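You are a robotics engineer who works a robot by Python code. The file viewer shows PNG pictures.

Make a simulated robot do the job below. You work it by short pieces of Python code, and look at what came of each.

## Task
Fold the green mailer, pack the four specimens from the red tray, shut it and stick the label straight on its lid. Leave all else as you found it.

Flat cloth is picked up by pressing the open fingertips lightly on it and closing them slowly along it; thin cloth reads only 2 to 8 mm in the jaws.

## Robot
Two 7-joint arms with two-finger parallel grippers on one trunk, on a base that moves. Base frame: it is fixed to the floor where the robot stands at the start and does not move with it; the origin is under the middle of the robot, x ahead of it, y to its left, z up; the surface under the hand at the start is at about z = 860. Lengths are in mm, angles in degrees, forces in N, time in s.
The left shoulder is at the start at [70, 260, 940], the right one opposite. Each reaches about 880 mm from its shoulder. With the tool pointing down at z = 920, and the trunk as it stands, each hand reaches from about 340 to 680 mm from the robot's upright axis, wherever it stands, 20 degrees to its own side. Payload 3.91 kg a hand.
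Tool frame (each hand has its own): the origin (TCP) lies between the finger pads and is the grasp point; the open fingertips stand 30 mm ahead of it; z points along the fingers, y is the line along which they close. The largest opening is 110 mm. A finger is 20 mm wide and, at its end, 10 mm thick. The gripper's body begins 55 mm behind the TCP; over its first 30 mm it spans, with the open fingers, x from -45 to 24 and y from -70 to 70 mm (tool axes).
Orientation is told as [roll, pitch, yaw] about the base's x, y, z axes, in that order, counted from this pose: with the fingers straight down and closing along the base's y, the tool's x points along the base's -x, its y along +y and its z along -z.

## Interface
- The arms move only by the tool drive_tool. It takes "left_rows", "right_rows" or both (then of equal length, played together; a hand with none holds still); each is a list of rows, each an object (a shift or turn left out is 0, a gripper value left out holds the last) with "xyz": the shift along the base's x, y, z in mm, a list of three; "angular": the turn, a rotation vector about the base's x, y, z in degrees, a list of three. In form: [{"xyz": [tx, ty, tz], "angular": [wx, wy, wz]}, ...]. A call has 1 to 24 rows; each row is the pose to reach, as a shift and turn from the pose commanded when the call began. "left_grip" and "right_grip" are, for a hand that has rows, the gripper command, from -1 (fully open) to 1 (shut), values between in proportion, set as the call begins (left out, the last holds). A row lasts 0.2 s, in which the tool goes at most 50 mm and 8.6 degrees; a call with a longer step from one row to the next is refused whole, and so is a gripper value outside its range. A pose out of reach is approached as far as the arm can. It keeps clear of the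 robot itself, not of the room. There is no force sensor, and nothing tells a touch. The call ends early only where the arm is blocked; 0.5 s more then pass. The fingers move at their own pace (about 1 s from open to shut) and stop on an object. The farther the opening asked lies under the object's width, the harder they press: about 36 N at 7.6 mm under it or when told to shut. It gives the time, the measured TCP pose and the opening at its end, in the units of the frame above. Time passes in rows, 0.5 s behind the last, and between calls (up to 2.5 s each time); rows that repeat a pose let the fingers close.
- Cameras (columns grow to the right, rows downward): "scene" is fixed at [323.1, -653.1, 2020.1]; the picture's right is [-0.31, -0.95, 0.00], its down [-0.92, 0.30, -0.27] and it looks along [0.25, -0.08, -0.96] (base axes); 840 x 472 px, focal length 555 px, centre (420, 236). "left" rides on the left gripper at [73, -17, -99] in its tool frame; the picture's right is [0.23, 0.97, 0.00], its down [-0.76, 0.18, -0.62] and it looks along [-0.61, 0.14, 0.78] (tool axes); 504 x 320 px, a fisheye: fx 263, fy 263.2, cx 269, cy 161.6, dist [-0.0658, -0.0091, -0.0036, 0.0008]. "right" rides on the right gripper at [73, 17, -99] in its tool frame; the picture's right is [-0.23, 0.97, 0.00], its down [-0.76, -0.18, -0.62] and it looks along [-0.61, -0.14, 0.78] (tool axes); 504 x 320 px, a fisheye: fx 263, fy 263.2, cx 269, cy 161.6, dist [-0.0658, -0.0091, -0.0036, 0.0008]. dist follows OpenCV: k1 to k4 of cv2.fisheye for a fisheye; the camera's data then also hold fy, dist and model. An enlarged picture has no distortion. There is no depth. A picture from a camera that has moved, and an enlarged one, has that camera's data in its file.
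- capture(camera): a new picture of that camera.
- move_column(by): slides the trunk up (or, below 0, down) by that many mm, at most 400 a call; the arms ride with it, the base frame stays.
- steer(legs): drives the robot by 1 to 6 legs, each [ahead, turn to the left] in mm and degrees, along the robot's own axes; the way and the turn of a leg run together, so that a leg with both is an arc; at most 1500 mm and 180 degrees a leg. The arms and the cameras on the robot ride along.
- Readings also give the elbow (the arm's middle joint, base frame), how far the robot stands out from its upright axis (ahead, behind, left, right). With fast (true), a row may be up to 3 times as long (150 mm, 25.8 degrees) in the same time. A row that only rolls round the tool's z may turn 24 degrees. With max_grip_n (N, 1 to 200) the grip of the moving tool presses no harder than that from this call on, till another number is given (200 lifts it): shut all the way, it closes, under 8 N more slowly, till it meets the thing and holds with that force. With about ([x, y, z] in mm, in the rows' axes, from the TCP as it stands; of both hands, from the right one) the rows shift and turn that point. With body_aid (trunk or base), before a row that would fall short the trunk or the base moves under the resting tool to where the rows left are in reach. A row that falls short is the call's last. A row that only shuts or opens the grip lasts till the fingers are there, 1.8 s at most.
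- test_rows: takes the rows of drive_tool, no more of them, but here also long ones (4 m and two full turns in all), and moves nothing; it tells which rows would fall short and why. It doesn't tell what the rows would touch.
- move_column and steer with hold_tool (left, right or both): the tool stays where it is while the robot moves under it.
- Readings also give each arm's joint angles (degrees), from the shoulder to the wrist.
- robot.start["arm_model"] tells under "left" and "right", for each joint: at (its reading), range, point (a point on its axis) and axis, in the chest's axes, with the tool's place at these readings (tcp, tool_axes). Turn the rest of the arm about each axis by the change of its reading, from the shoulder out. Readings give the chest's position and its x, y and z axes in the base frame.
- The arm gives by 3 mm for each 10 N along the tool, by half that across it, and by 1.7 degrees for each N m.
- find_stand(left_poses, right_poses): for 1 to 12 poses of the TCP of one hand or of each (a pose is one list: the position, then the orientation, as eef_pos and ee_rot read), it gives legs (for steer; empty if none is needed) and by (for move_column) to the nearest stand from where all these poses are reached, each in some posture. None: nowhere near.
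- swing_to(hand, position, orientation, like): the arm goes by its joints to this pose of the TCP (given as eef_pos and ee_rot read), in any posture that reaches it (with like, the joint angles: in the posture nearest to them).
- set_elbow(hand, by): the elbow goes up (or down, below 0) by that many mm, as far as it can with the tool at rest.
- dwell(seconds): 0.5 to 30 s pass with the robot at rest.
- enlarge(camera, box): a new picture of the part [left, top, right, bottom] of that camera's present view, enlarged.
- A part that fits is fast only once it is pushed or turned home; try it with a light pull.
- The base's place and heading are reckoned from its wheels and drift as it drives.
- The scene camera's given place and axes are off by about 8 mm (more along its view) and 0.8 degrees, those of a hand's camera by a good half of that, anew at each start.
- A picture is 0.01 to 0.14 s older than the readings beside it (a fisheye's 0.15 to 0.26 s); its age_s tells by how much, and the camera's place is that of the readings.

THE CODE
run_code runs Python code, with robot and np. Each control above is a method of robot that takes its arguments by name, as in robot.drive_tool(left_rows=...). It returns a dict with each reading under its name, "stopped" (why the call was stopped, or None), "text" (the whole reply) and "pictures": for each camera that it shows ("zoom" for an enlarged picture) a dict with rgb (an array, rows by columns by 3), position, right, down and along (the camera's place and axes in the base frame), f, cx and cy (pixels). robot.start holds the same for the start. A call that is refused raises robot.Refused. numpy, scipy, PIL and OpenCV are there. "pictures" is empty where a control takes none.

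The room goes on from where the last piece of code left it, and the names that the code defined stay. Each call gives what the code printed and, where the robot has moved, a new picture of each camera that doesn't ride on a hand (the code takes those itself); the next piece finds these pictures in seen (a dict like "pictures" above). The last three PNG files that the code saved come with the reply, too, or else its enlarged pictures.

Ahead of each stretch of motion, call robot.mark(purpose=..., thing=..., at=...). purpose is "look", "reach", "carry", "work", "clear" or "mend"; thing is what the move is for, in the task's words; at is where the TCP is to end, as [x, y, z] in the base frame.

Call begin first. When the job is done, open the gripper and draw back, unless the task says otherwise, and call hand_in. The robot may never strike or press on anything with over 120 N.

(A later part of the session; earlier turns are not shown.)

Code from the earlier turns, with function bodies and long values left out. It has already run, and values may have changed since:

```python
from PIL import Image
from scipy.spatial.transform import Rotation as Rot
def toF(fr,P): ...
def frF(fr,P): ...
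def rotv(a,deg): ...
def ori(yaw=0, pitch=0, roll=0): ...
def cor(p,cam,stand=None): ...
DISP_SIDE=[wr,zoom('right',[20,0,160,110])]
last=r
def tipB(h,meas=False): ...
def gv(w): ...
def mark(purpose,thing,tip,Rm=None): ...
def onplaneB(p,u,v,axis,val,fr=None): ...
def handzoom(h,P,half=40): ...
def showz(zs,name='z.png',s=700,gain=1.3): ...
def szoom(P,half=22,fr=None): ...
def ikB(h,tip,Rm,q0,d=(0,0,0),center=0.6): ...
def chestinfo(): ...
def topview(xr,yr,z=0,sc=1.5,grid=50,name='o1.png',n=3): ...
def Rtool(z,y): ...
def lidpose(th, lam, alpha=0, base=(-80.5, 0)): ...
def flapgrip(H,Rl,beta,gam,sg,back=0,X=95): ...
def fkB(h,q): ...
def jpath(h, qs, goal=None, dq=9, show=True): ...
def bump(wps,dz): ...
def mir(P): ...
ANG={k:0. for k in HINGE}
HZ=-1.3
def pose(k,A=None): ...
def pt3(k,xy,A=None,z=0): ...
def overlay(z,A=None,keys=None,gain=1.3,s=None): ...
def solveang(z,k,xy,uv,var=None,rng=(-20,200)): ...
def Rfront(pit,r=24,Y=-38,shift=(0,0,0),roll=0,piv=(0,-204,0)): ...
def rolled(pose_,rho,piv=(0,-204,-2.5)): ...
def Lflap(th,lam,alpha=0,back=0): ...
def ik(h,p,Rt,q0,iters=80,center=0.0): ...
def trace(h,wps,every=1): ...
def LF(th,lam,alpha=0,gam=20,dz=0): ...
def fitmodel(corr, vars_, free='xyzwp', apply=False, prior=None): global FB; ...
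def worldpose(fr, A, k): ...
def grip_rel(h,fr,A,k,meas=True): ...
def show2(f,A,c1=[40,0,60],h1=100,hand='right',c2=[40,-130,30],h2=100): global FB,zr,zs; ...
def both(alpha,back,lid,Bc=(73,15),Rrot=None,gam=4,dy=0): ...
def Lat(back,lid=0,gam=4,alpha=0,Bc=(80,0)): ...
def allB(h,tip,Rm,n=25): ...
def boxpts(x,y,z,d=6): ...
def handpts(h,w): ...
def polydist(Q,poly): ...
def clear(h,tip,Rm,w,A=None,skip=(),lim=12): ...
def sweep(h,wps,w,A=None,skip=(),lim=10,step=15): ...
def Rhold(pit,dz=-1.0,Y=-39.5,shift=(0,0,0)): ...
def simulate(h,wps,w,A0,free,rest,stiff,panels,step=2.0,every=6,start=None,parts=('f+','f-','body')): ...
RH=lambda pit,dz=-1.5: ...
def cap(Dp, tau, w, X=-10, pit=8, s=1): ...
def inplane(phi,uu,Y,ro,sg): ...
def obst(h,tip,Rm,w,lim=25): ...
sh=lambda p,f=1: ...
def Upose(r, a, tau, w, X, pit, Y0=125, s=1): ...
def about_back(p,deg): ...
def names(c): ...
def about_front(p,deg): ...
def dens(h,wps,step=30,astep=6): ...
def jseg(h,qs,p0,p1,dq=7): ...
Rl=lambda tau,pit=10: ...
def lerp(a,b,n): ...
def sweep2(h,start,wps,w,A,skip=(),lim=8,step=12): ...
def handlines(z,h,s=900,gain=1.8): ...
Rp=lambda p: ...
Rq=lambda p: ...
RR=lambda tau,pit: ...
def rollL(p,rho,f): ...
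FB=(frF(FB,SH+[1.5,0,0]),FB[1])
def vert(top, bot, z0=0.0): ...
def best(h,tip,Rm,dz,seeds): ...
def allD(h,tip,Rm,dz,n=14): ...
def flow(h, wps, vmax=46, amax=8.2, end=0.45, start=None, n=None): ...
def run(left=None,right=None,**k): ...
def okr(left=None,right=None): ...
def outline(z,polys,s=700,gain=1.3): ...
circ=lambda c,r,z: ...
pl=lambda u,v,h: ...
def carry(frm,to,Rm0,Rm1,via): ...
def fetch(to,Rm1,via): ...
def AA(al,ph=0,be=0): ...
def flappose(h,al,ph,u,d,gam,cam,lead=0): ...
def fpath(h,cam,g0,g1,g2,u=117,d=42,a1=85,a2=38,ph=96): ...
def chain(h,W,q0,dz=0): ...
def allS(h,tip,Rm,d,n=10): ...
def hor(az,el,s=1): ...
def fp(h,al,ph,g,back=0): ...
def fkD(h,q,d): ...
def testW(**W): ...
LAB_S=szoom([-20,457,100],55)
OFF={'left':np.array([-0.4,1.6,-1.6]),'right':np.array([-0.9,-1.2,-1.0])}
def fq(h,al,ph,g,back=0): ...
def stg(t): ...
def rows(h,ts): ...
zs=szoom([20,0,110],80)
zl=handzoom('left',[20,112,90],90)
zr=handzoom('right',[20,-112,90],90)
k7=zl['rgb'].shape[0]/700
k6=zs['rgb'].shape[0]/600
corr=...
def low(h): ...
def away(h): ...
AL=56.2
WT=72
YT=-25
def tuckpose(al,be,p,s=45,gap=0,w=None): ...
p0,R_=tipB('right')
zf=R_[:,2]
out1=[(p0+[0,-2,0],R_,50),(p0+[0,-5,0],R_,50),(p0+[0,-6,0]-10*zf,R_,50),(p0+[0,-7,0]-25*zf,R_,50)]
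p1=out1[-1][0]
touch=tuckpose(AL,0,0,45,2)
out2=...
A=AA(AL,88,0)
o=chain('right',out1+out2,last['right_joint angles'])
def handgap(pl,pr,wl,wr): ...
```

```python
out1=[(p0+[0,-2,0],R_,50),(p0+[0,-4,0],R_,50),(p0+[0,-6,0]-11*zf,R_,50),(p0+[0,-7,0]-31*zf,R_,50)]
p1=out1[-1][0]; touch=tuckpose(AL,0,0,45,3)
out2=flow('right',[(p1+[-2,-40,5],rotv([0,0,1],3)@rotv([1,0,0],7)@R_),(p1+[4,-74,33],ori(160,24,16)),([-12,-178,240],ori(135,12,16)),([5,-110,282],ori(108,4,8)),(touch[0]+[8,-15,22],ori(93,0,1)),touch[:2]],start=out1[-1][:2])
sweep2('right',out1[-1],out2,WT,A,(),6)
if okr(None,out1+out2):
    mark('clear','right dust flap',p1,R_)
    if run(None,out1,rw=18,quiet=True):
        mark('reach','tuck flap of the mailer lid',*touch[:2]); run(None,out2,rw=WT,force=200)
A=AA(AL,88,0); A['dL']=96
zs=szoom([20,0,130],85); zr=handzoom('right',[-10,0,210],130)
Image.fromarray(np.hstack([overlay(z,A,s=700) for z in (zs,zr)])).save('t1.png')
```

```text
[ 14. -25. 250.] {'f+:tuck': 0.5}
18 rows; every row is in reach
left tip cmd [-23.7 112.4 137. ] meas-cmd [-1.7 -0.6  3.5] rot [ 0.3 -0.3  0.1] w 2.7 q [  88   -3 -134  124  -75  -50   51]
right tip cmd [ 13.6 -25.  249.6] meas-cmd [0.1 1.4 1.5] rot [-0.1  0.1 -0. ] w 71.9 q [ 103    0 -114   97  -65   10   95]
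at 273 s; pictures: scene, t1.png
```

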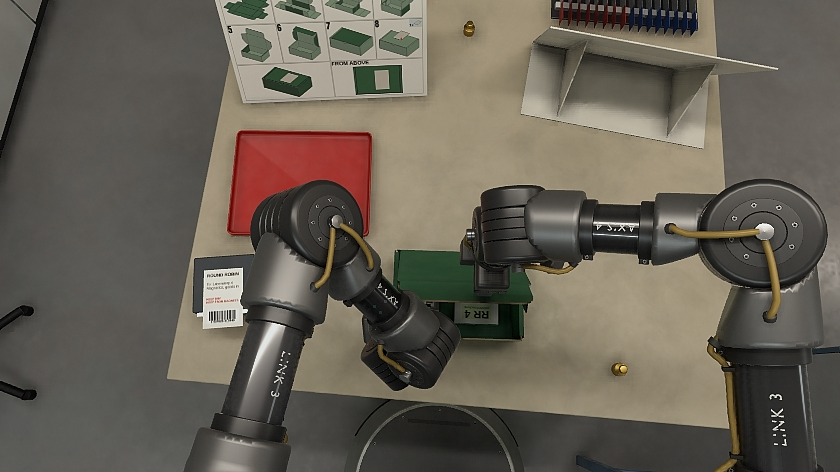

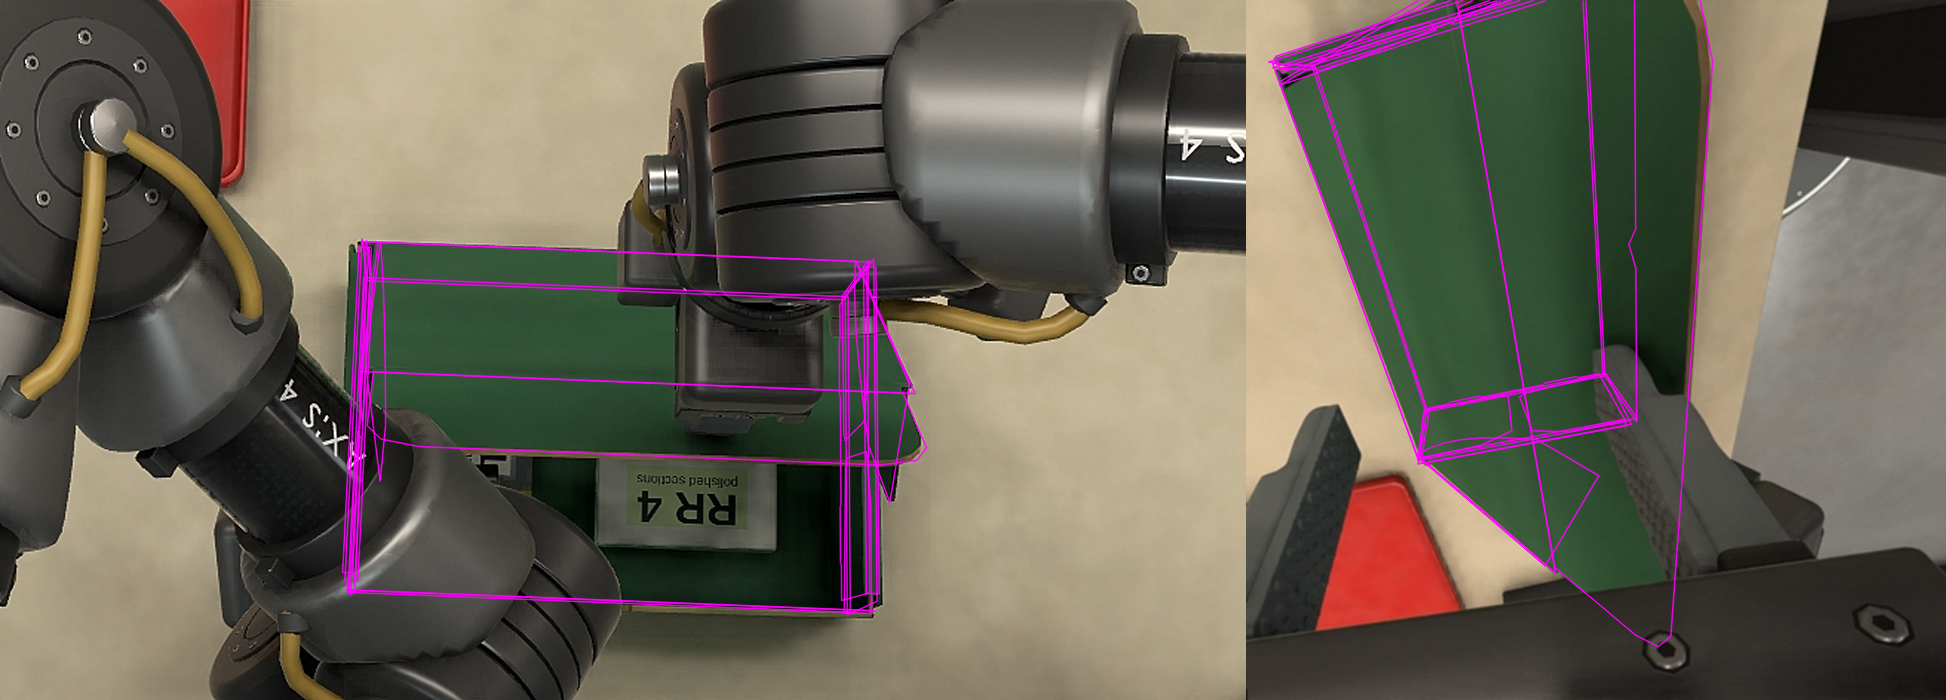

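```python
k9=LAB_S['rgb'].shape[0]/900
cS={'fl':(678,283),'fr':(997,260),'nr':(995,736),'nl':(667,761),'barl':(622,662),'barr':(1047,629),'barl0':(621,630)}
for zz in (100,104):
    P={k:onplaneB(LAB_S,u*k9,v*k9,2,zz) for k,(u,v) in cS.items()}
    print(zz,{k:np.round(p,1).tolist() for k,p in P.items()})
    print(np.linalg.norm(P['fl']-P['nl']),np.linalg.norm(P['fr']-P['nr']),np.linalg.norm(P['fl']-P['fr']),np.linalg.norm(P['nl']-P['nr']),np.degrees(np.arctan2(*(P['fl']+P['fr']-P['nl']-P['nr'])[1::-1])))
D=DISP_SIDE[1]; kd=D['rgb'].shape[0]/600
for k,uv in (('fl',(53,124)),('nl',(193,62)),('barl',(197,140))):
    print(k,uv)
    o1=LAB_S['position']; o2=D['position']
    a=frF(FB,onplaneB(LAB_S,cS[k][0]*k9,cS[k][1]*k9,2,0))-o1; b=frF(FB,onplaneB(D,uv[0]*kd,uv[1]*kd,2,0))-o2
    t=np.linalg.lstsq(np.c_[a,-b],o2-o1,rcond=None)[0]; print(toF(FB,o1+t[0]*a).round(1),toF(FB,o2+t[1]*b).round(1))
```

```text
100 {'fl': [18.4, 492.1, 100.0], 'fr': [26.9, 418.2, 100.0], 'nr': [-83.8, 405.2, 100.0], 'nl': [-92.3, 479.1, 100.0], 'barl': [-70.3, 492.6, 100.0], 'barr': [-58.9, 396.3, 100.0], 'barl0': [-63.0, 493.8, 100.0]}
111.49543404044505 111.42117922449768 74.36694799988938 74.38860623625825 6.696014350911205
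104 {'fl': [17.7, 490.5, 104.0], 'fr': [26.1, 416.9, 104.0], 'nr': [-84.1, 404.0, 104.0], 'nl': [-92.7, 477.6, 104.0], 'barl': [-70.7, 491.0, 104.0], 'barr': [-59.4, 395.1, 104.0], 'barl0': [-63.5, 492.3, 104.0]}
111.07086566800805 110.99689361024382 74.08376282421696 74.105338587234 6.69601435091125
fl (53, 124)
[ 21.6 498.7  83.2] [ 20.  493.6  80.9]
nl (193, 62)
[-90.6 486.8  79.7] [-93.  482.   77.6]
barl (197, 140)
[-68.1 501.   78.4] [-69.8 496.6  76.4]
at 273 s; pictures: none, as the robot has not moved
```

```python
b=onplaneB(LAB_S,1165*k9,211*k9,2,-2.6); b2=onplaneB(LAB_S,1166*k9,630*k9,2,-2.6); print(b,b2,onplaneB(LAB_S,1086*k9,147*k9,1,b[1]),onplaneB(LAB_S,1088*k9,590*k9,1,b2[1]))
ZL=80; P={k:onplaneB(LAB_S,u*k9,v*k9,2,ZL) for k,(u,v) in cS.items()}; print({k:np.round(p,1).tolist() for k,p in P.items()},np.linalg.norm(P['fl']-P['nl']),np.linalg.norm(P['fl']-P['fr']))
def labR(yawL,el,az,s=1):
    # label axis yawL, sloping down by el toward its far end; hand turned by az in the label's plane
    return rotv([0,0,1],yawL)@rotv([0,1,0],el)@rotv([0,0,1],az)@Rtool([1,0,0],[0,0,s])
nm=(P['nl']+P['nr'])/2; ax=np.array([np.cos(np.radians(6.7)),np.sin(np.radians(6.7)),0])
for az in (-15,-25,-35):
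    for dz in (0,-100):
        print(az,dz,'pick',allS('left',nm+ax*15,labR(6.7,7,az),(0,0,dz),8)[:2],'place',allS('left',[-36,-22,90],labR(0,9,az),(0,0,dz),8)[:2])
```

```text
[ 61.76747905 409.46535926  -2.6       ] [-46.16876168 397.12664274  -2.6       ] [ 61.48177392 409.46535926  70.75414116] [-45.69842373 397.12664274  68.50982668]
{'fl': [22.2, 499.9, 80.0], 'fr': [30.8, 424.7, 80.0], 'nr': [-81.9, 411.4, 80.0], 'nl': [-90.7, 486.7, 80.0], 'barl': [-68.2, 500.4, 80.0], 'barr': [-56.6, 402.3, 80.0], 'barl0': [-60.8, 501.7, 80.0]} 113.61827590262993 75.78287387825159
-15 0 pick [([-29, 48, -31, 90, 43, 20, -40], 37), ([-33, 20, 20, 92, -18, 24, -69], 33)] place [([13, 8, -97, 84, 78, -18, -71], 6)]
-15 -100 pick [([-34, 13, 38, 112, -34, 10, -64], 32), ([170, 109, 107, 109, 73, 2, -37], 0)] place [([-20, -5, -44, 112, 30, -10, -109], 18), ([-32, -23, -21, 113, -1, -8, -118], 0)]
-25 0 pick [([-27, 20, 31, 84, -43, 28, -78], 39), ([170, 122, 113, 80, 64, 20, -23], 0)] place [([-2, 12, -67, 93, 43, -4, -78], 35), ([-19, -2, -33, 96, 9, 3, -96], 21)]
-25 -100 pick [([-36, 23, 34, 107, -35, 19, -61], 30), ([148, 110, 140, 105, 54, 16, -33], 7)] place [([-8, 10, -58, 114, 37, -17, -94], 30), ([16, 17, -93, 112, 70, -24, -86], 14)]
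-35 0 pick [([-30, 46, -9, 81, 5, 44, -49], 36), ([170, 121, 118, 74, 58, 34, -19], 0)] place [([11, 21, -84, 94, 47, -6, -64], 37), ([-11, 10, -42, 96, 10, 1, -84], 33)]
-35 -100 pick [([-17, 75, -59, 98, 58, 24, -24], 26), ([-44, 49, 9, 102, 1, 33, -45], 22)] place [([12, 24, -82, 115, 47, -21, -77], 29), ([-11, 13, -46, 116, 14, -17, -86], 28)]
at 273 s; pictures: none, as the robot has not moved
```

```python
AZ=-25
p0,R_=tipB('left'); zf=R_[:,2]
o1=[(p0+[0,2,0],R_,50),(p0+[0,4,0],R_,50),(p0+[0,5,0]-11*zf,R_,50),(p0+[0,6,0]-31*zf,R_,50)]; p1=o1[-1][0]
o2=[(p1+[-2,38,4],rotv([0,0,1],-3)@rotv([1,0,0],-7)@R_,50),(p1+[-2,72,10],rotv([0,0,1],-6)@rotv([1,0,0],-14)@R_,50)]
o=chain('left',o1+o2,last['left_joint angles']); print([round(x[2]) for x in o],o[-1][0].round())
Rg=labR(6.7,3,AZ); grip=nm+ax*15; preG=(grip-55*Rg[:,2]+[0,0,12],Rg)
qa=o[-1][0]
for seed in ([-10,60,-60,90,60,10,-20],[-25,45,-25,88,30,25,-45]):
    qb=ikB('left',preG[0],preG[1],seed,center=0.3)[0]; print(qb.round())
    for t in np.linspace(0,1,9):
        q=qa+(qb-qa)*t; f=fkB('left',q); print('  ',q.round().astype(int),'tip',f[0].round(),'z',f[1][:,2].round(2),'x',f[1][:,0].round(2),'elb',f[2][3].round(),'J6',f[2][5].round(),obst('left',f[0],f[1],30,30))
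```

```text
[11, 11, 10, 9, 8, 7] [  76.   48. -114.  137.  -40.  -58.  -22.]
[-20.  57. -60.  78.  70.  28. -22.]
   [  76   48 -114  137  -40  -58  -22] tip [-42. 191. 174.] z [ 0.49 -0.27 -0.83] x [0.87 0.13 0.47] elb [-113.  514.  489.] J6 [-149.  250.  356.] {}
   [  64   49 -107  130  -26  -47  -22] tip [-54. 149. 135.] z [ 0.38 -0.41 -0.83] x [0.89 0.39 0.22] elb [-137.  519.  441.] J6 [-138.  240.  317.] {}
   [  52   50 -101  122  -12  -36  -22] tip [-48. 124. 110.] z [ 0.37 -0.55 -0.75] x [ 0.81  0.58 -0.03] elb [-171.  525.  400.] J6 [-129.  245.  275.] {}
   [ 40  51 -94 115   2 -26 -22] tip [-29. 126.  91.] z [ 0.45 -0.63 -0.63] x [ 0.68  0.7  -0.22] elb [-211.  532.  367.] J6 [-128.  265.  230.] {}
   [ 28  52 -87 108  15 -15 -22] tip [ -8. 163.  74.] z [ 0.59 -0.63 -0.5 ] x [ 0.53  0.77 -0.34] elb [-256.  539.  344.] J6 [-139.  301.  185.] {}
   [ 16  54 -80 100  29  -4 -22] tip [ -2. 230.  59.] z [ 0.74 -0.55 -0.38] x [ 0.42  0.83 -0.38] elb [-304.  546.  331.] J6 [-165.  350.  144.] {'cam:disp': 13, 'cam:label': 18}
   [  4  55 -73  93  43   6 -22] tip [-19. 314.  55.] z [ 0.86 -0.44 -0.27] x [ 0.34  0.88 -0.34] elb [-352.  553.  328.] J6 [-208.  409.  113.] {'body:disp': 21, 'body:label': 21, 'cam:label': 23}
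   [ -8  56 -67  86  57  17 -22] tip [-61. 398.  66.] z [ 0.93 -0.34 -0.15] x [ 0.31  0.93 -0.22] elb [-398.  560.  335.] J6 [-266.  473.   99.] {'f+:disp': 3, 'f+:label': 0, 'f-:disp': 11}
   [-20  57 -60  78  70  28 -22] tip [-124.  468.   95.] z [ 0.95 -0.31 -0.05] x [ 0.31  0.95 -0.02] elb [-440.  567.  351.] J6 [-332.  537.  105.] {}
[-38.  48. -20.  85.  37.  39. -39.]
   [  76   48 -114  137  -40  -58  -22] tip [-42. 191. 174.] z [ 0.49 -0.27 -0.83] x [0.87 0.13 0.47] elb [-113.  514.  489.] J6 [-149.  250.  356.] {}
   [  62   48 -102  131  -30  -45  -24] tip [-60. 128. 145.] z [ 0.35 -0.46 -0.82] x [0.92 0.31 0.22] elb [-136.  513.  431.] J6 [-138.  229.  324.] {}
   [ 47  48 -91 124 -21 -33 -26] tip [-60.  83. 134.] z [ 0.3  -0.64 -0.71] x [ 0.9   0.45 -0.02] elb [-172.  514.  381.] J6 [-127.  223.  290.] {}
   [ 33  48 -79 118 -11 -21 -28] tip [-42.  69. 131.] z [ 0.36 -0.76 -0.55] x [ 0.81  0.54 -0.22] elb [-220.  515.  340.] J6 [-120.  235.  252.] {}
   [ 19  48 -67 111  -1  -9 -30] tip [-16.  94. 124.] z [ 0.49 -0.78 -0.39] x [ 0.71  0.62 -0.34] elb [-275.  518.  312.] J6 [-125.  266.  209.] {}
   [  5  48 -55 105   8   3 -32] tip [ -0. 160. 109.] z [ 0.66 -0.71 -0.25] x [ 0.6   0.7  -0.39] elb [-336.  522.  298.] J6 [-145.  316.  165.] {}
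   [ -9  48 -43  98  18  15 -35] tip [-10. 255.  92.] z [ 0.81 -0.57 -0.16] x [ 0.49  0.79 -0.36] elb [-398.  527.  298.] J6 [-187.  381.  127.] {'cam:disp': 6, 'cam:label': 3}
   [-23  48 -32  92  27  27 -37] tip [-53. 364.  83.] z [ 0.9  -0.42 -0.09] x [ 0.39  0.89 -0.23] elb [-458.  532.  314.] J6 [-251.  457.  104.] {'f+:disp': 10, 'f+:label': 13, 'f-:disp': 18, 'f-:label': 27, 'body:label': 28}
   [-38  48 -20  85  37  39 -39] tip [-124.  468.   95.] z [ 0.95 -0.31 -0.05] x [ 0.31  0.95 -0.02] elb [-514.  538.  343.] J6 [-332.  537.  105.] {}
at 273 s; pictures: none, as the robot has not moved
```

```python
from scipy.spatial.transform import Slerp
def mixR(Ra,Rb,t): return Rot.from_rotvec(Rot.from_matrix(Rb@Ra.T).as_rotvec()*t).as_matrix()@Ra
Ra=o2[-1][1]
o3=flow('left',[([-62,275,158],mixR(Ra,Rg,0.28)),([-108,385,130],mixR(Ra,Rg,0.66)),preG],start=o2[-1][:2])
o=chain('left',o1+o2+o3,last['left_joint angles'])
for w_,x in list(zip(o1+o2+o3,o))[5:]:
    f=fkB('left',x[0]); print(x[0].round().astype(int),round(x[1]),round(x[2]),w_[0].round(),'elb',f[2][3].round(),'J6',f[2][5].round(),obst('left',w_[0],w_[1],30,30))
A=AA(AL,88,0); sweep2('left',o1[-1],o2+o3[:4],30,A,(),7)
okr(o1+o2+o3)
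```

```text
[  76   48 -114  137  -40  -58  -22] 0 7 [-42. 191. 174.] elb [-113.  514.  489.] J6 [-149.  250.  356.] {}
[  59   62 -106  137  -12  -54  -53] 0 7 [-47. 220. 169.] elb [-203.  576.  458.] J6 [-166.  292.  339.] {}
[  47   69 -103  135    9  -44  -70] 0 9 [-54. 248. 163.] elb [-259.  601.  454.] J6 [-185.  331.  320.] {}
[  39   74 -103  132   23  -33  -75] 0 12 [-62. 277. 158.] elb [-293.  613.  460.] J6 [-204.  368.  299.] {}
[  32   76 -104  128   33  -21  -75] 0 16 [-74. 305. 151.] elb [-316.  620.  465.] J6 [-226.  402.  277.] {}
[  26   77 -104  123   43  -10  -72] 0 21 [-87. 333. 145.] elb [-332.  622.  464.] J6 [-251.  433.  253.] {}
[  19   77 -104  117   52   -1  -65] 0 27 [-100.  361.  137.] elb [-342.  621.  456.] J6 [-274.  461.  227.] {}
[  13   74 -102  109   61    7  -57] 0 23 [-108.  387.  130.] elb [-351.  617.  441.] J6 [-292.  484.  201.] {'f-:label': 20}
[  6  71 -98 101  68  12 -47] 0 16 [-114.  411.  121.] elb [-363.  609.  419.] J6 [-307.  504.  174.] {'f-:label': 24}
[ -2  67 -90  91  74  16 -36] 0 10 [-119.  435.  111.] elb [-381.  598.  393.] J6 [-319.  520.  147.] {'f-:label': 29}
[-10  62 -80  82  77  20 -25] 0 7 [-123.  455.  101.] elb [-404.  582.  367.] J6 [-328.  531.  121.] {}
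[-15  58 -70  77  76  24 -19] 0 8 [-124.  468.   95.] elb [-423.  569.  350.] J6 [-332.  537.  105.] {}
   [-40. 131. 165.] {'f+:dL': 5.5}
17 rows; every row is in reach
at 273 s; pictures: scene
```

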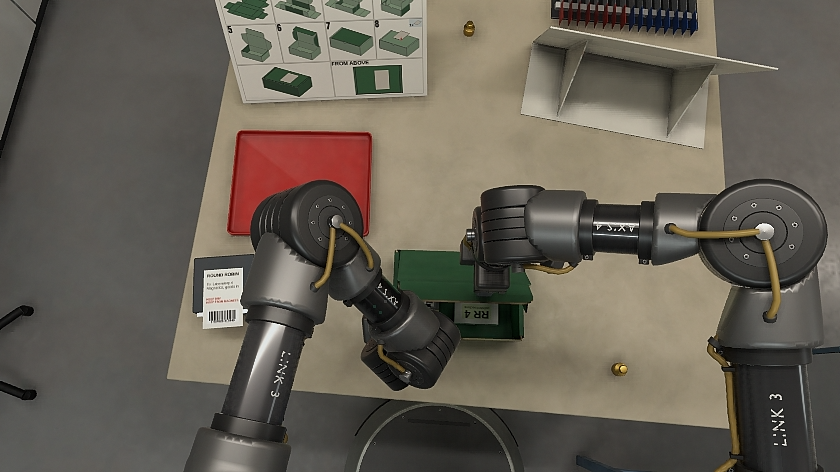

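```python
mark('clear','left dust flap',o2[-1][0],o2[-1][1])
if run(o1+o2,lw=18,quiet=True):
    mark('reach','label',*preG); run(o3,lw=30)
A=AA(AL,88,0)
zs=szoom([20,0,130],85); zl=handzoom('left',[0,100,130],60); zr=handzoom('right',[-10,0,210],130)
Image.fromarray(np.hstack([overlay(z,A,s=600) for z in (zs,zl,zr) if z is not None])).save('t2.png')
PL=cor(robot.capture(camera='left')['pictures']['left'],'left'); showz([PL],'t3.png',640,1.2)
```

```text
left tip cmd [-123.5  468.1   94.6] meas-cmd [ 1.2 -1.5  0.1] rot [ 0.2  0.  -0.1] w 30.2 q [-10  59 -79  76  81  21 -18]
right tip cmd [ 13.6 -25.  249.6] meas-cmd [0.9 1.5 1.7] rot [-0.1 -0.   0.1] w 71.9 q [ 103    0 -115   97  -64   10   96]
at 279 s; pictures: scene, t3.png
```

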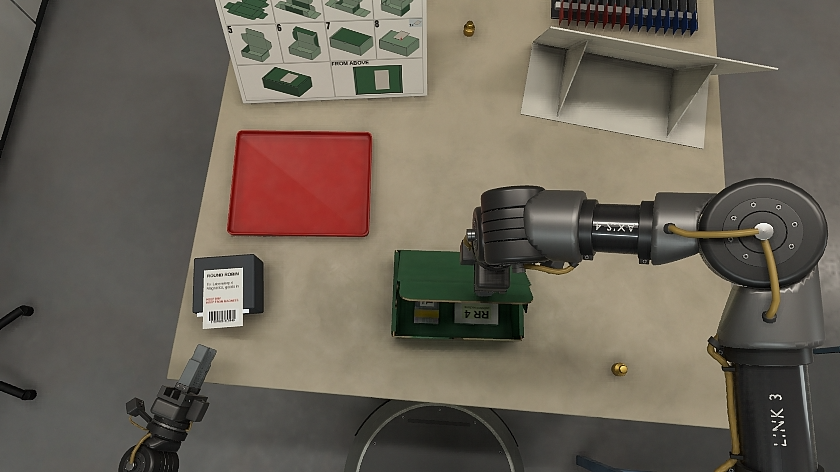

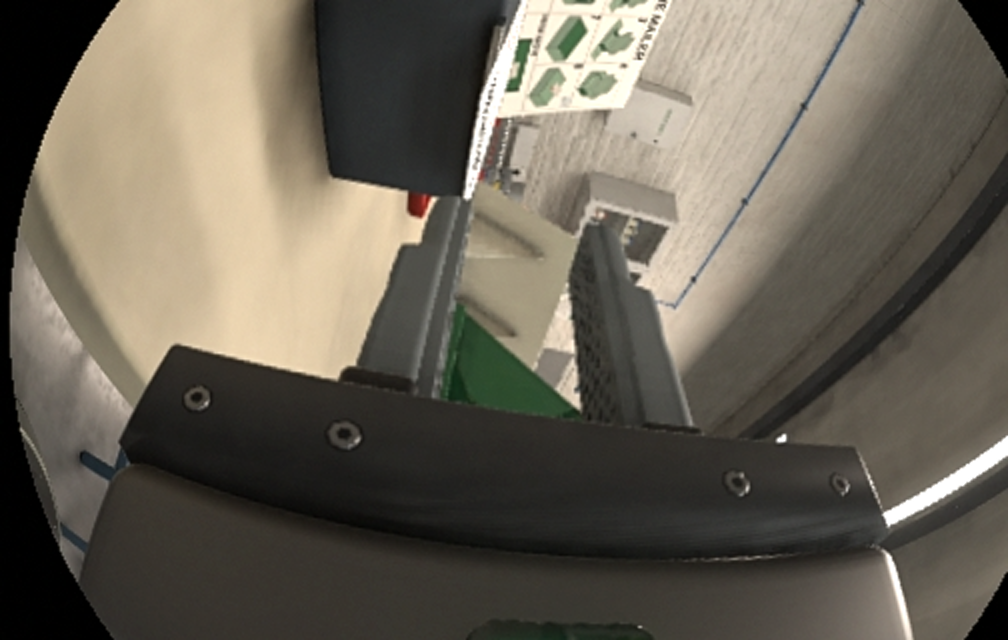

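```python
T1=[tuckpose(AL,b,-b/55*8,47) for b in (10,21,33,45,55)]
print([t[0].round() for t in T1])
mark('work','tuck flap of the mailer lid',*T1[-1][:2]); run(None,T1)
A=AA(AL,88,55)
zs=szoom([20,0,130],85); zr=handzoom('right',[-10,0,190],130); zl=handzoom('left',[40,116,120],40)
Image.fromarray(np.hstack([overlay(z,A,s=650) for z in (zs,zr,zl) if z is not None])).save('t4.png')
```

```text
[array([  2., -25., 244.]), array([ -5., -25., 236.]), array([-12., -25., 225.]), array([-16., -25., 213.]), array([-17., -25., 204.])]
left tip cmd [-123.5  468.1   94.6] meas-cmd [ 0.9 -1.1 -0.1] rot [0.1 0.2 0.3] w 30.2 q [-10  59 -79  76  81  20 -18]
right tip cmd [-17.  -25.  203.8] meas-cmd [0.6 2.  3.3] rot [-0.1  0.3  0.2] w 72.0 q [  97   -1 -116   94  -63   14   93]
at 280 s; pictures: scene
```

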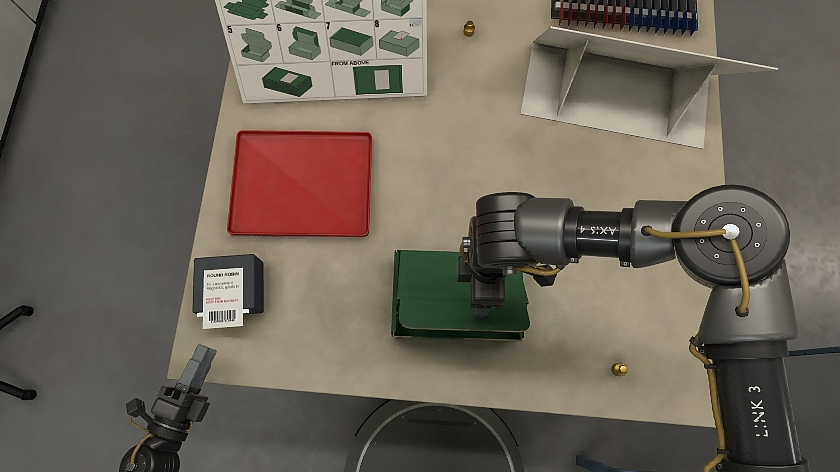

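View /workdir/runs/start0/t4.png

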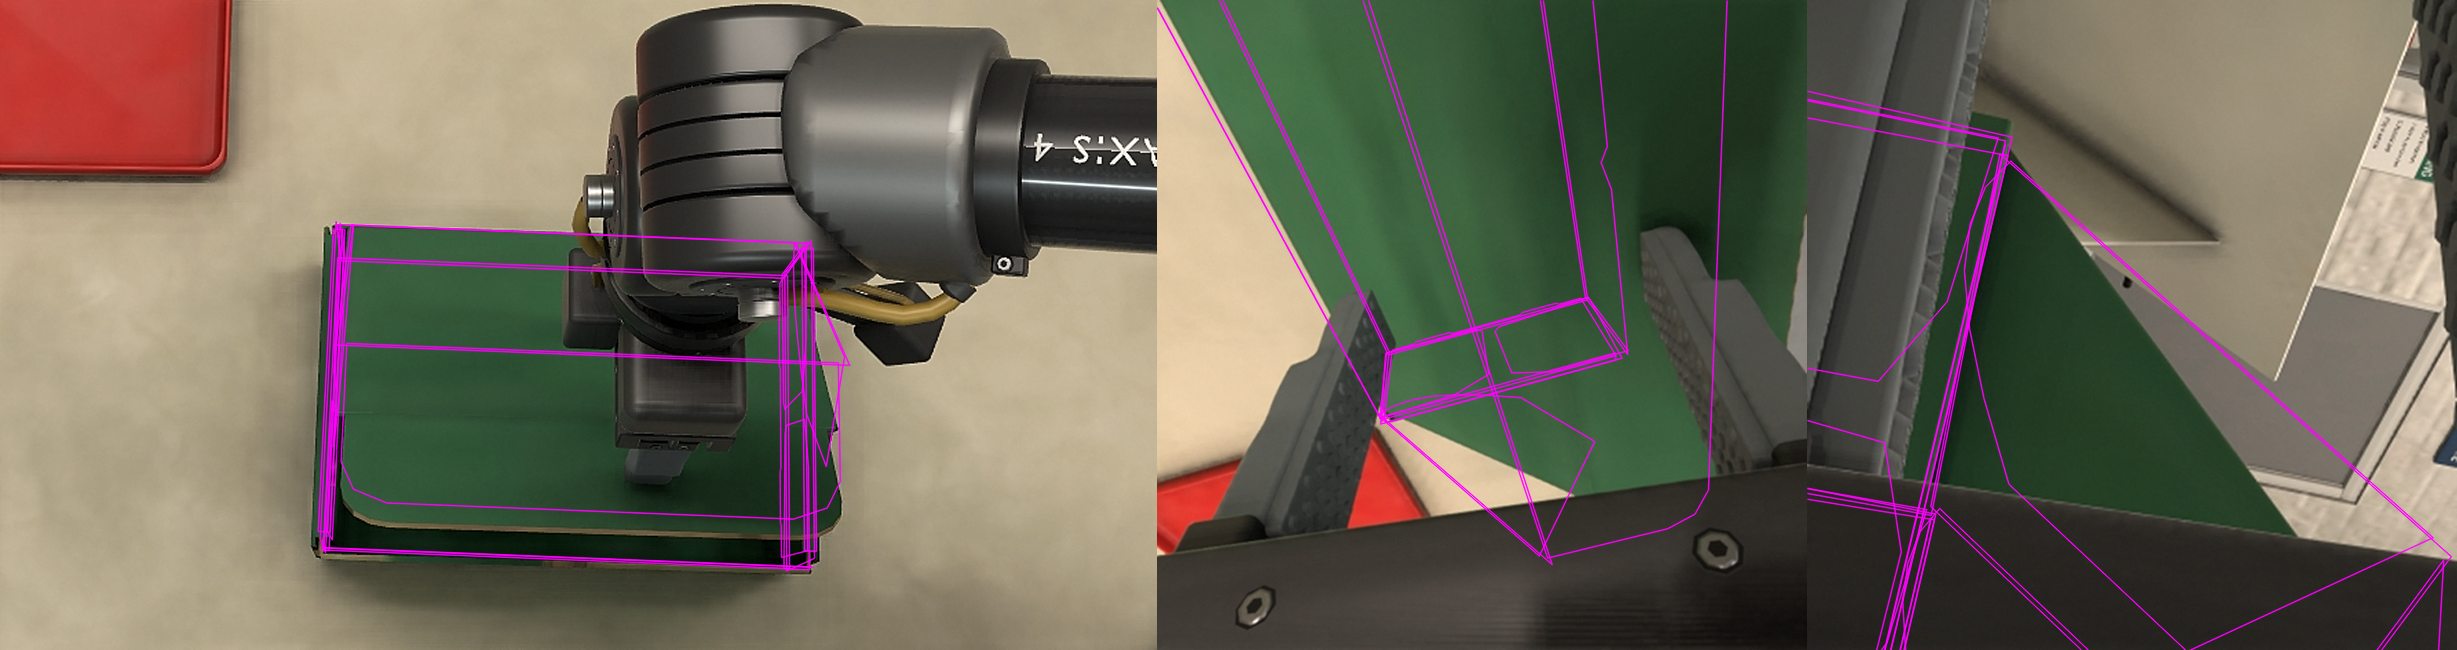

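```python
ANG.update(AA(42,88,3)); k6=zs['rgb'].shape[0]/650
corr=[(zs,k6,'lid',(314,-116),(837,431)),(zs,k6,'lid',(314,116),(337,412)),(zs,k6,'tuck',(386,-90),(795,540)),(zs,k6,'tuck',(386,90),(390,526)),(zs,k6,'lid',(157,116),(340,229))]
fr,A=fitmodel(corr,['lid','tuck','back'],free=''); print('alpha',180-A['back']-A['lid'])
ANG.update(A); Image.fromarray(np.hstack([overlay(z,A,s=650) for z in (zs,zr,zl) if z is not None])).save('t5.png')
p,Rm=tipB('right',True); Rk,t=pose('tuck',A); print(((p-36*np.array([np.cos(np.radians(-8)),0,np.sin(np.radians(-8))])-t)@Rk))
```

```text
{'lid': 45.9, 'tuck': 4.1, 'back': 90.0} res [1.7 1.3 3.7 2.1 5.7]
alpha 44.0898853536467
[346.26265511 -23.01193527  -9.68382541]
at 280 s; pictures: none, as the robot has not moved
```

View /workdir/runs/start0/t5.png

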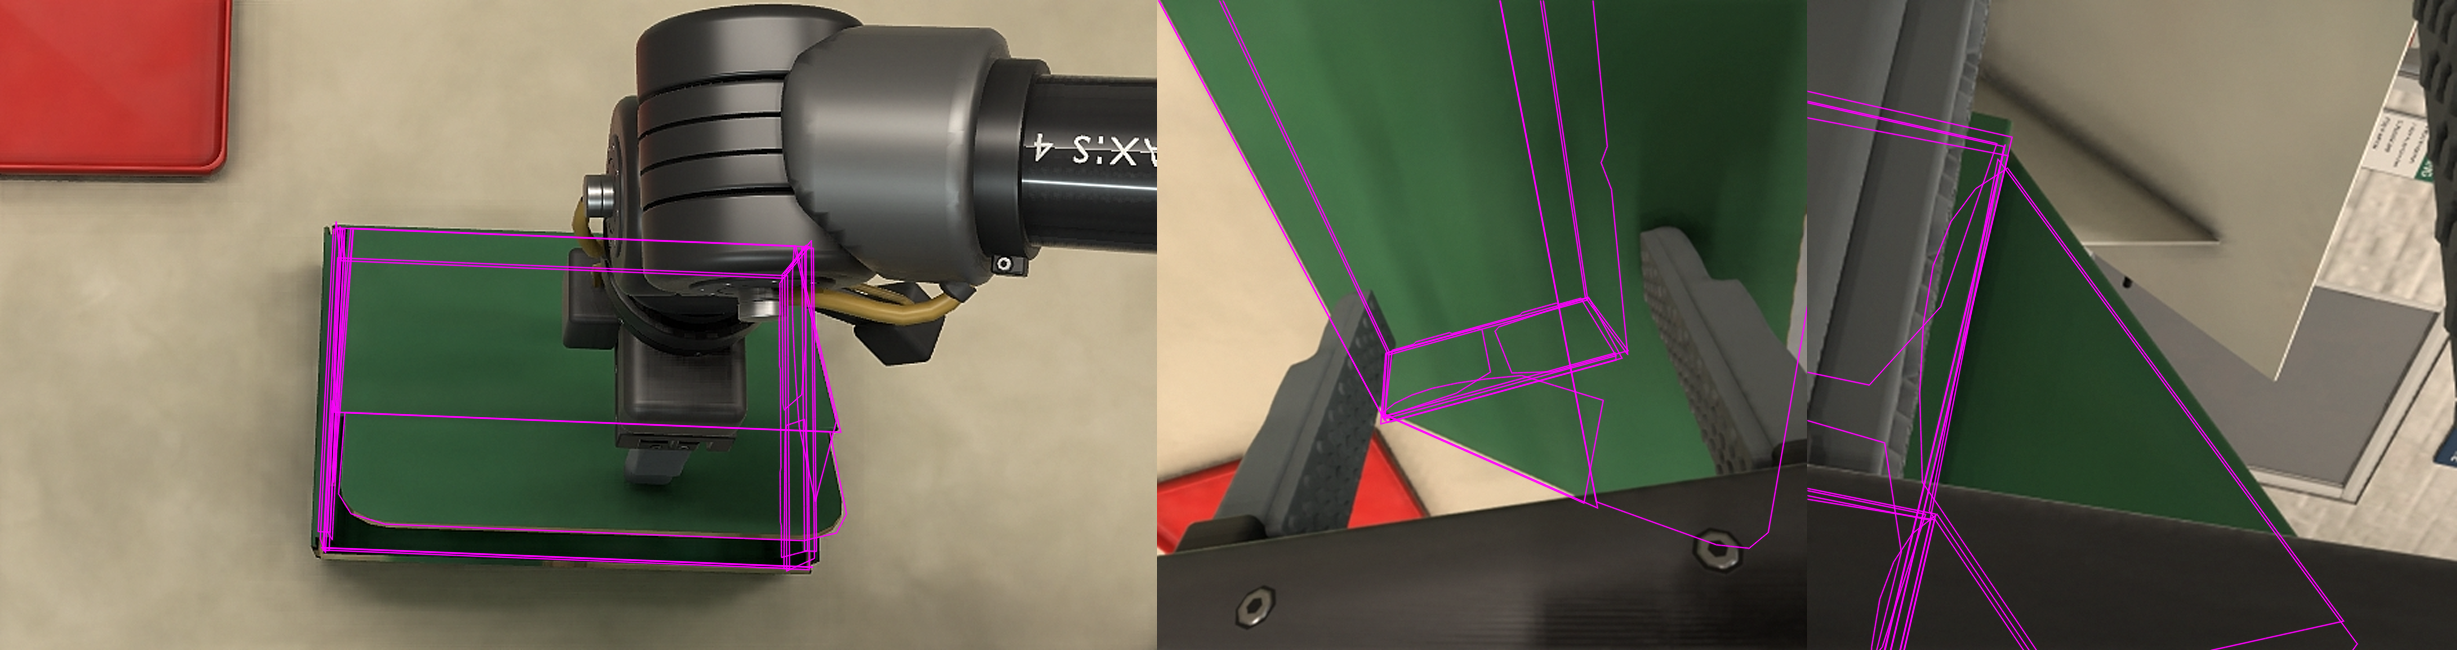

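```python
ANG['back']=89.5; ANG.update(AA(44,88,5)); A=dict(ANG)
C=pt3('dL',(157+112,116+69.5),A,HZ); Rp=hor(-62,8)
prop=C+19*Rp[:,2]-10*Rp[:,0]-9.5*Rp[:,1]; print(C.round(1),prop.round(1),clear('left',prop,Rp,0,A,(),9))
pp=prop-38*Rp[:,2]+[-3,0,1]
PR=flow('left',[([-122,400,100],mixR(Rg,Rp,0.15)),([-100,250,106],mixR(Rg,Rp,0.7)),(pp,Rp),(prop,Rp)],end=0.3)
print(len(PR)); sweep2('left',tipB('left'),PR,0,A,(),5,step=6)
o=chain('left',PR,last['left_joint angles']); print([round(x[2]) for x in o],o[-1][0].round(),fkB('left',o[-1][0])[2][3].round())
okr(PR)
```

```text
[-48.1 118.4 103.5] [-48.8  98.3  91.5] {'f+:dL': 1.9, 'f-:efL': 6.6, 'f-:dL': 8.7, 'f-:oL': 3.5, 'f-:bL': 2.2, 'f-:iL': 3.5}
10
   [-61. 117.  95.] {'f+:dL': 4.1}
   [-58. 111.  94.] {'f+:dL': 3.0}
   [-53. 105.  93.] {'f+:dL': 2.2, 'f-:bL': 4.3}
   [-49.  98.  91.] {'f+:dL': 1.9, 'f-:oL': 3.5, 'f-:bL': 2.2, 'f-:iL': 3.5}
[9, 16, 24, 33, 41, 43, 43, 45, 46, 48] [ 21.  46. -85.  96.  21.  18. -54.] [-272.  508.  303.]
10 rows; every row is in reach
at 280 s; pictures: scene
```

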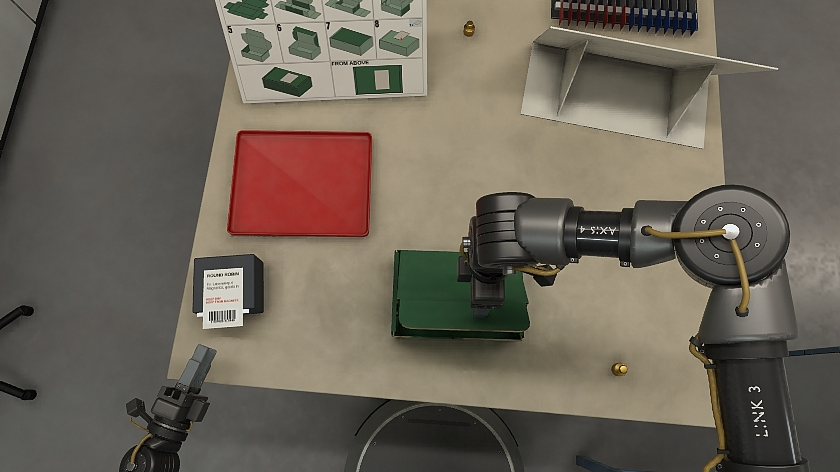

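```python
LAB_L=handzoom('left',[-60,450,78],70); showz([LAB_L],'lab2.png',900,1.1)
C=pt3('dL',(157+117,116+69.5),A,HZ); prop=C+19*Rp[:,2]-10*Rp[:,0]-9.5*Rp[:,1]; pp=prop-36*Rp[:,2]+[-2,0,0]
PR=flow('left',[([-122,400,100],mixR(Rg,Rp,0.15)),([-102,250,108],mixR(Rg,Rp,0.7)),(pp,Rp)],end=0.4)
mark('mend','left dust flap, to prop the lid',pp,Rp); run(PR,lw=0)
zl=handzoom('left',[-45,118,105],60); zs=szoom([-30,70,110],60)
Image.fromarray(np.hstack([overlay(z,A,s=700,gain=1.6) for z in (zs,zl)])).save('t6.png')
```

```text
left tip cmd [-71.1 129.8 100. ] meas-cmd [-1.7  0.2 -0.3] rot [0.1 0.2 0.3] w 0.0 q [ 18  51 -85 100  22  20 -55]
right tip cmd [-17.  -25.  203.8] meas-cmd [1.1 2.  3. ] rot [-0.1  0.1  0.3] w 71.8 q [  97   -1 -116   94  -63   13   93]
at 282 s; pictures: scene, lab2.png, t6.png
```

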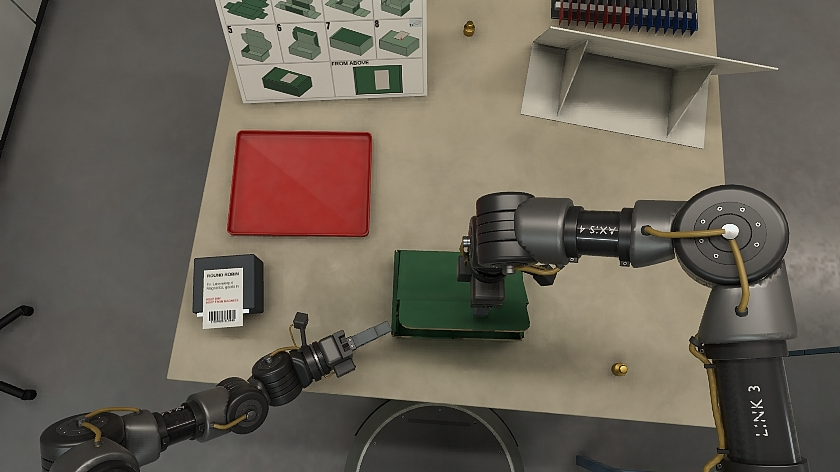

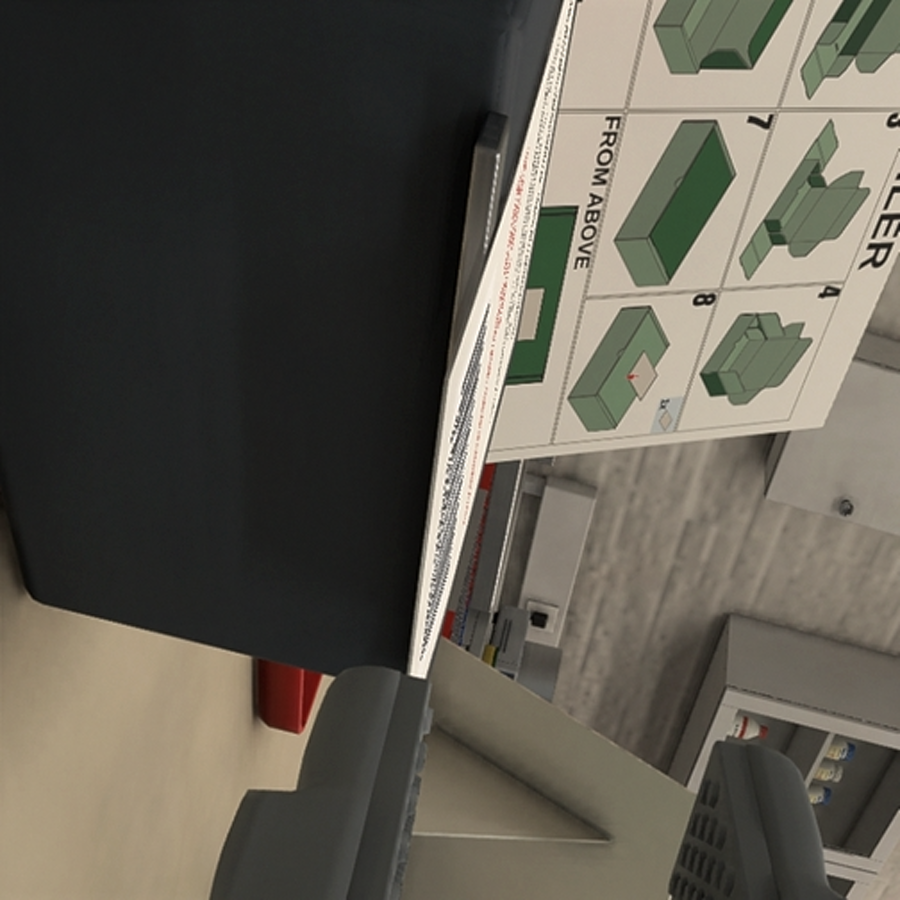

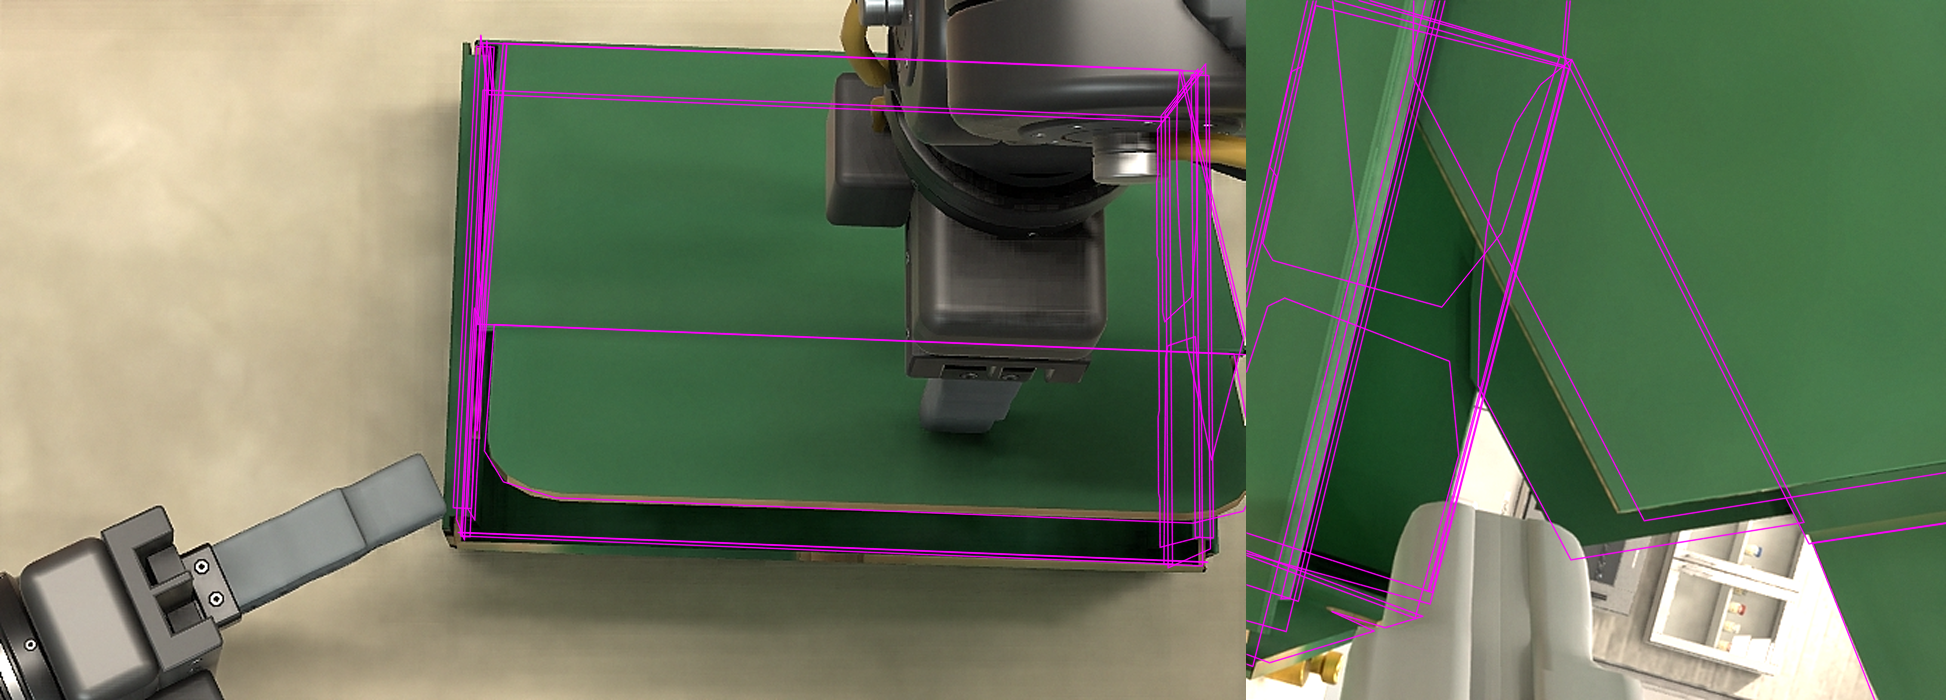

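```python
k7=zl['rgb'].shape[0]/700
for Y in (117,120,123):
    print(Y,[onplaneB(zl,u*k7,v*k7,1,Y).round(1).tolist() for u,v in ((373,513),(172,122),(270,312))])
print(pt3('dL',(284,183),A,HZ),pt3('dL',(226,183),A,HZ)); print('wall top',[onplaneB(zl,u*k7,v*k7,1,123).round(1).tolist() for u,v in ((150,200),(75,480))])
print(tipB('left',True)[0], toF(FB,zl['position']))
```

```text
117 [[-57.1, 117.0, 112.4], [-19.9, 117.0, 77.0], [-37.5, 117.0, 93.8]]
120 [[-57.4, 120.0, 112.3], [-20.8, 120.0, 77.4], [-38.1, 120.0, 94.0]]
123 [[-57.6, 123.0, 112.1], [-21.7, 123.0, 77.9], [-38.7, 123.0, 94.2]]
[-57.19797003 118.33826628 115.75227406] [-15.47626161 118.33826628  75.46208857]
wall top [[-30.5, 123.0, 77.6], [-63.3, 123.0, 76.8]]
[-72.79990565 129.95759269  99.62113851] [-69.06774314 278.55550132 103.07179076]
at 282 s; pictures: none, as the robot has not moved
```

```python
C=np.array([-50.7,119,104.5]); prop=C+19*Rp[:,2]-10*Rp[:,0]-9.5*Rp[:,1]+[1,0,0]; print(prop)
cur=tipB('right'); g0=tuckpose(44,5,-4,53,5)
mark('mend','left dust flap, to prop the lid',prop,Rp)
run([(prop-b*Rp[:,2],Rp,50) for b in (20,7,0)],[(p,r,50) for p,r in lerp(cur,g0,3)],quiet=True)
T2=[tuckpose(43,b,p,s) for b,p,s in ((12,-3,53),(22,-2,53),(33,-1,53),(45,0,52),(57,0,51),(68,0,50),(78,0,49))]
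mark('work','tuck flap of the mailer lid',*T2[-1][:2]); run(None,T2)
A=AA(43,88,78)
zl=handzoom('left',[-45,110,130],85); zs=szoom([-10,0,110],80)
Image.fromarray(np.hstack([overlay(z,A,s=700,gain=1.6) for z in (zs,zl)])).save('t7.png')
```

```text
[-50.3170339   98.8599273   92.44816443]
left tip cmd [-50.3  98.9  92.4] meas-cmd [-0.1 -0.7  1.8] rot [0.1 0.2 0.4] w 0.0 q [ 20  46 -84  97  20  17 -54]
right tip cmd [-39.4 -25.  156.1] meas-cmd [-2.4  2.5  2.2] rot [-0.   0.2  0.2] w 72.4 q [  92   -3 -119  102  -61   -3  101]
at 286 s; pictures: scene, t7.png
```

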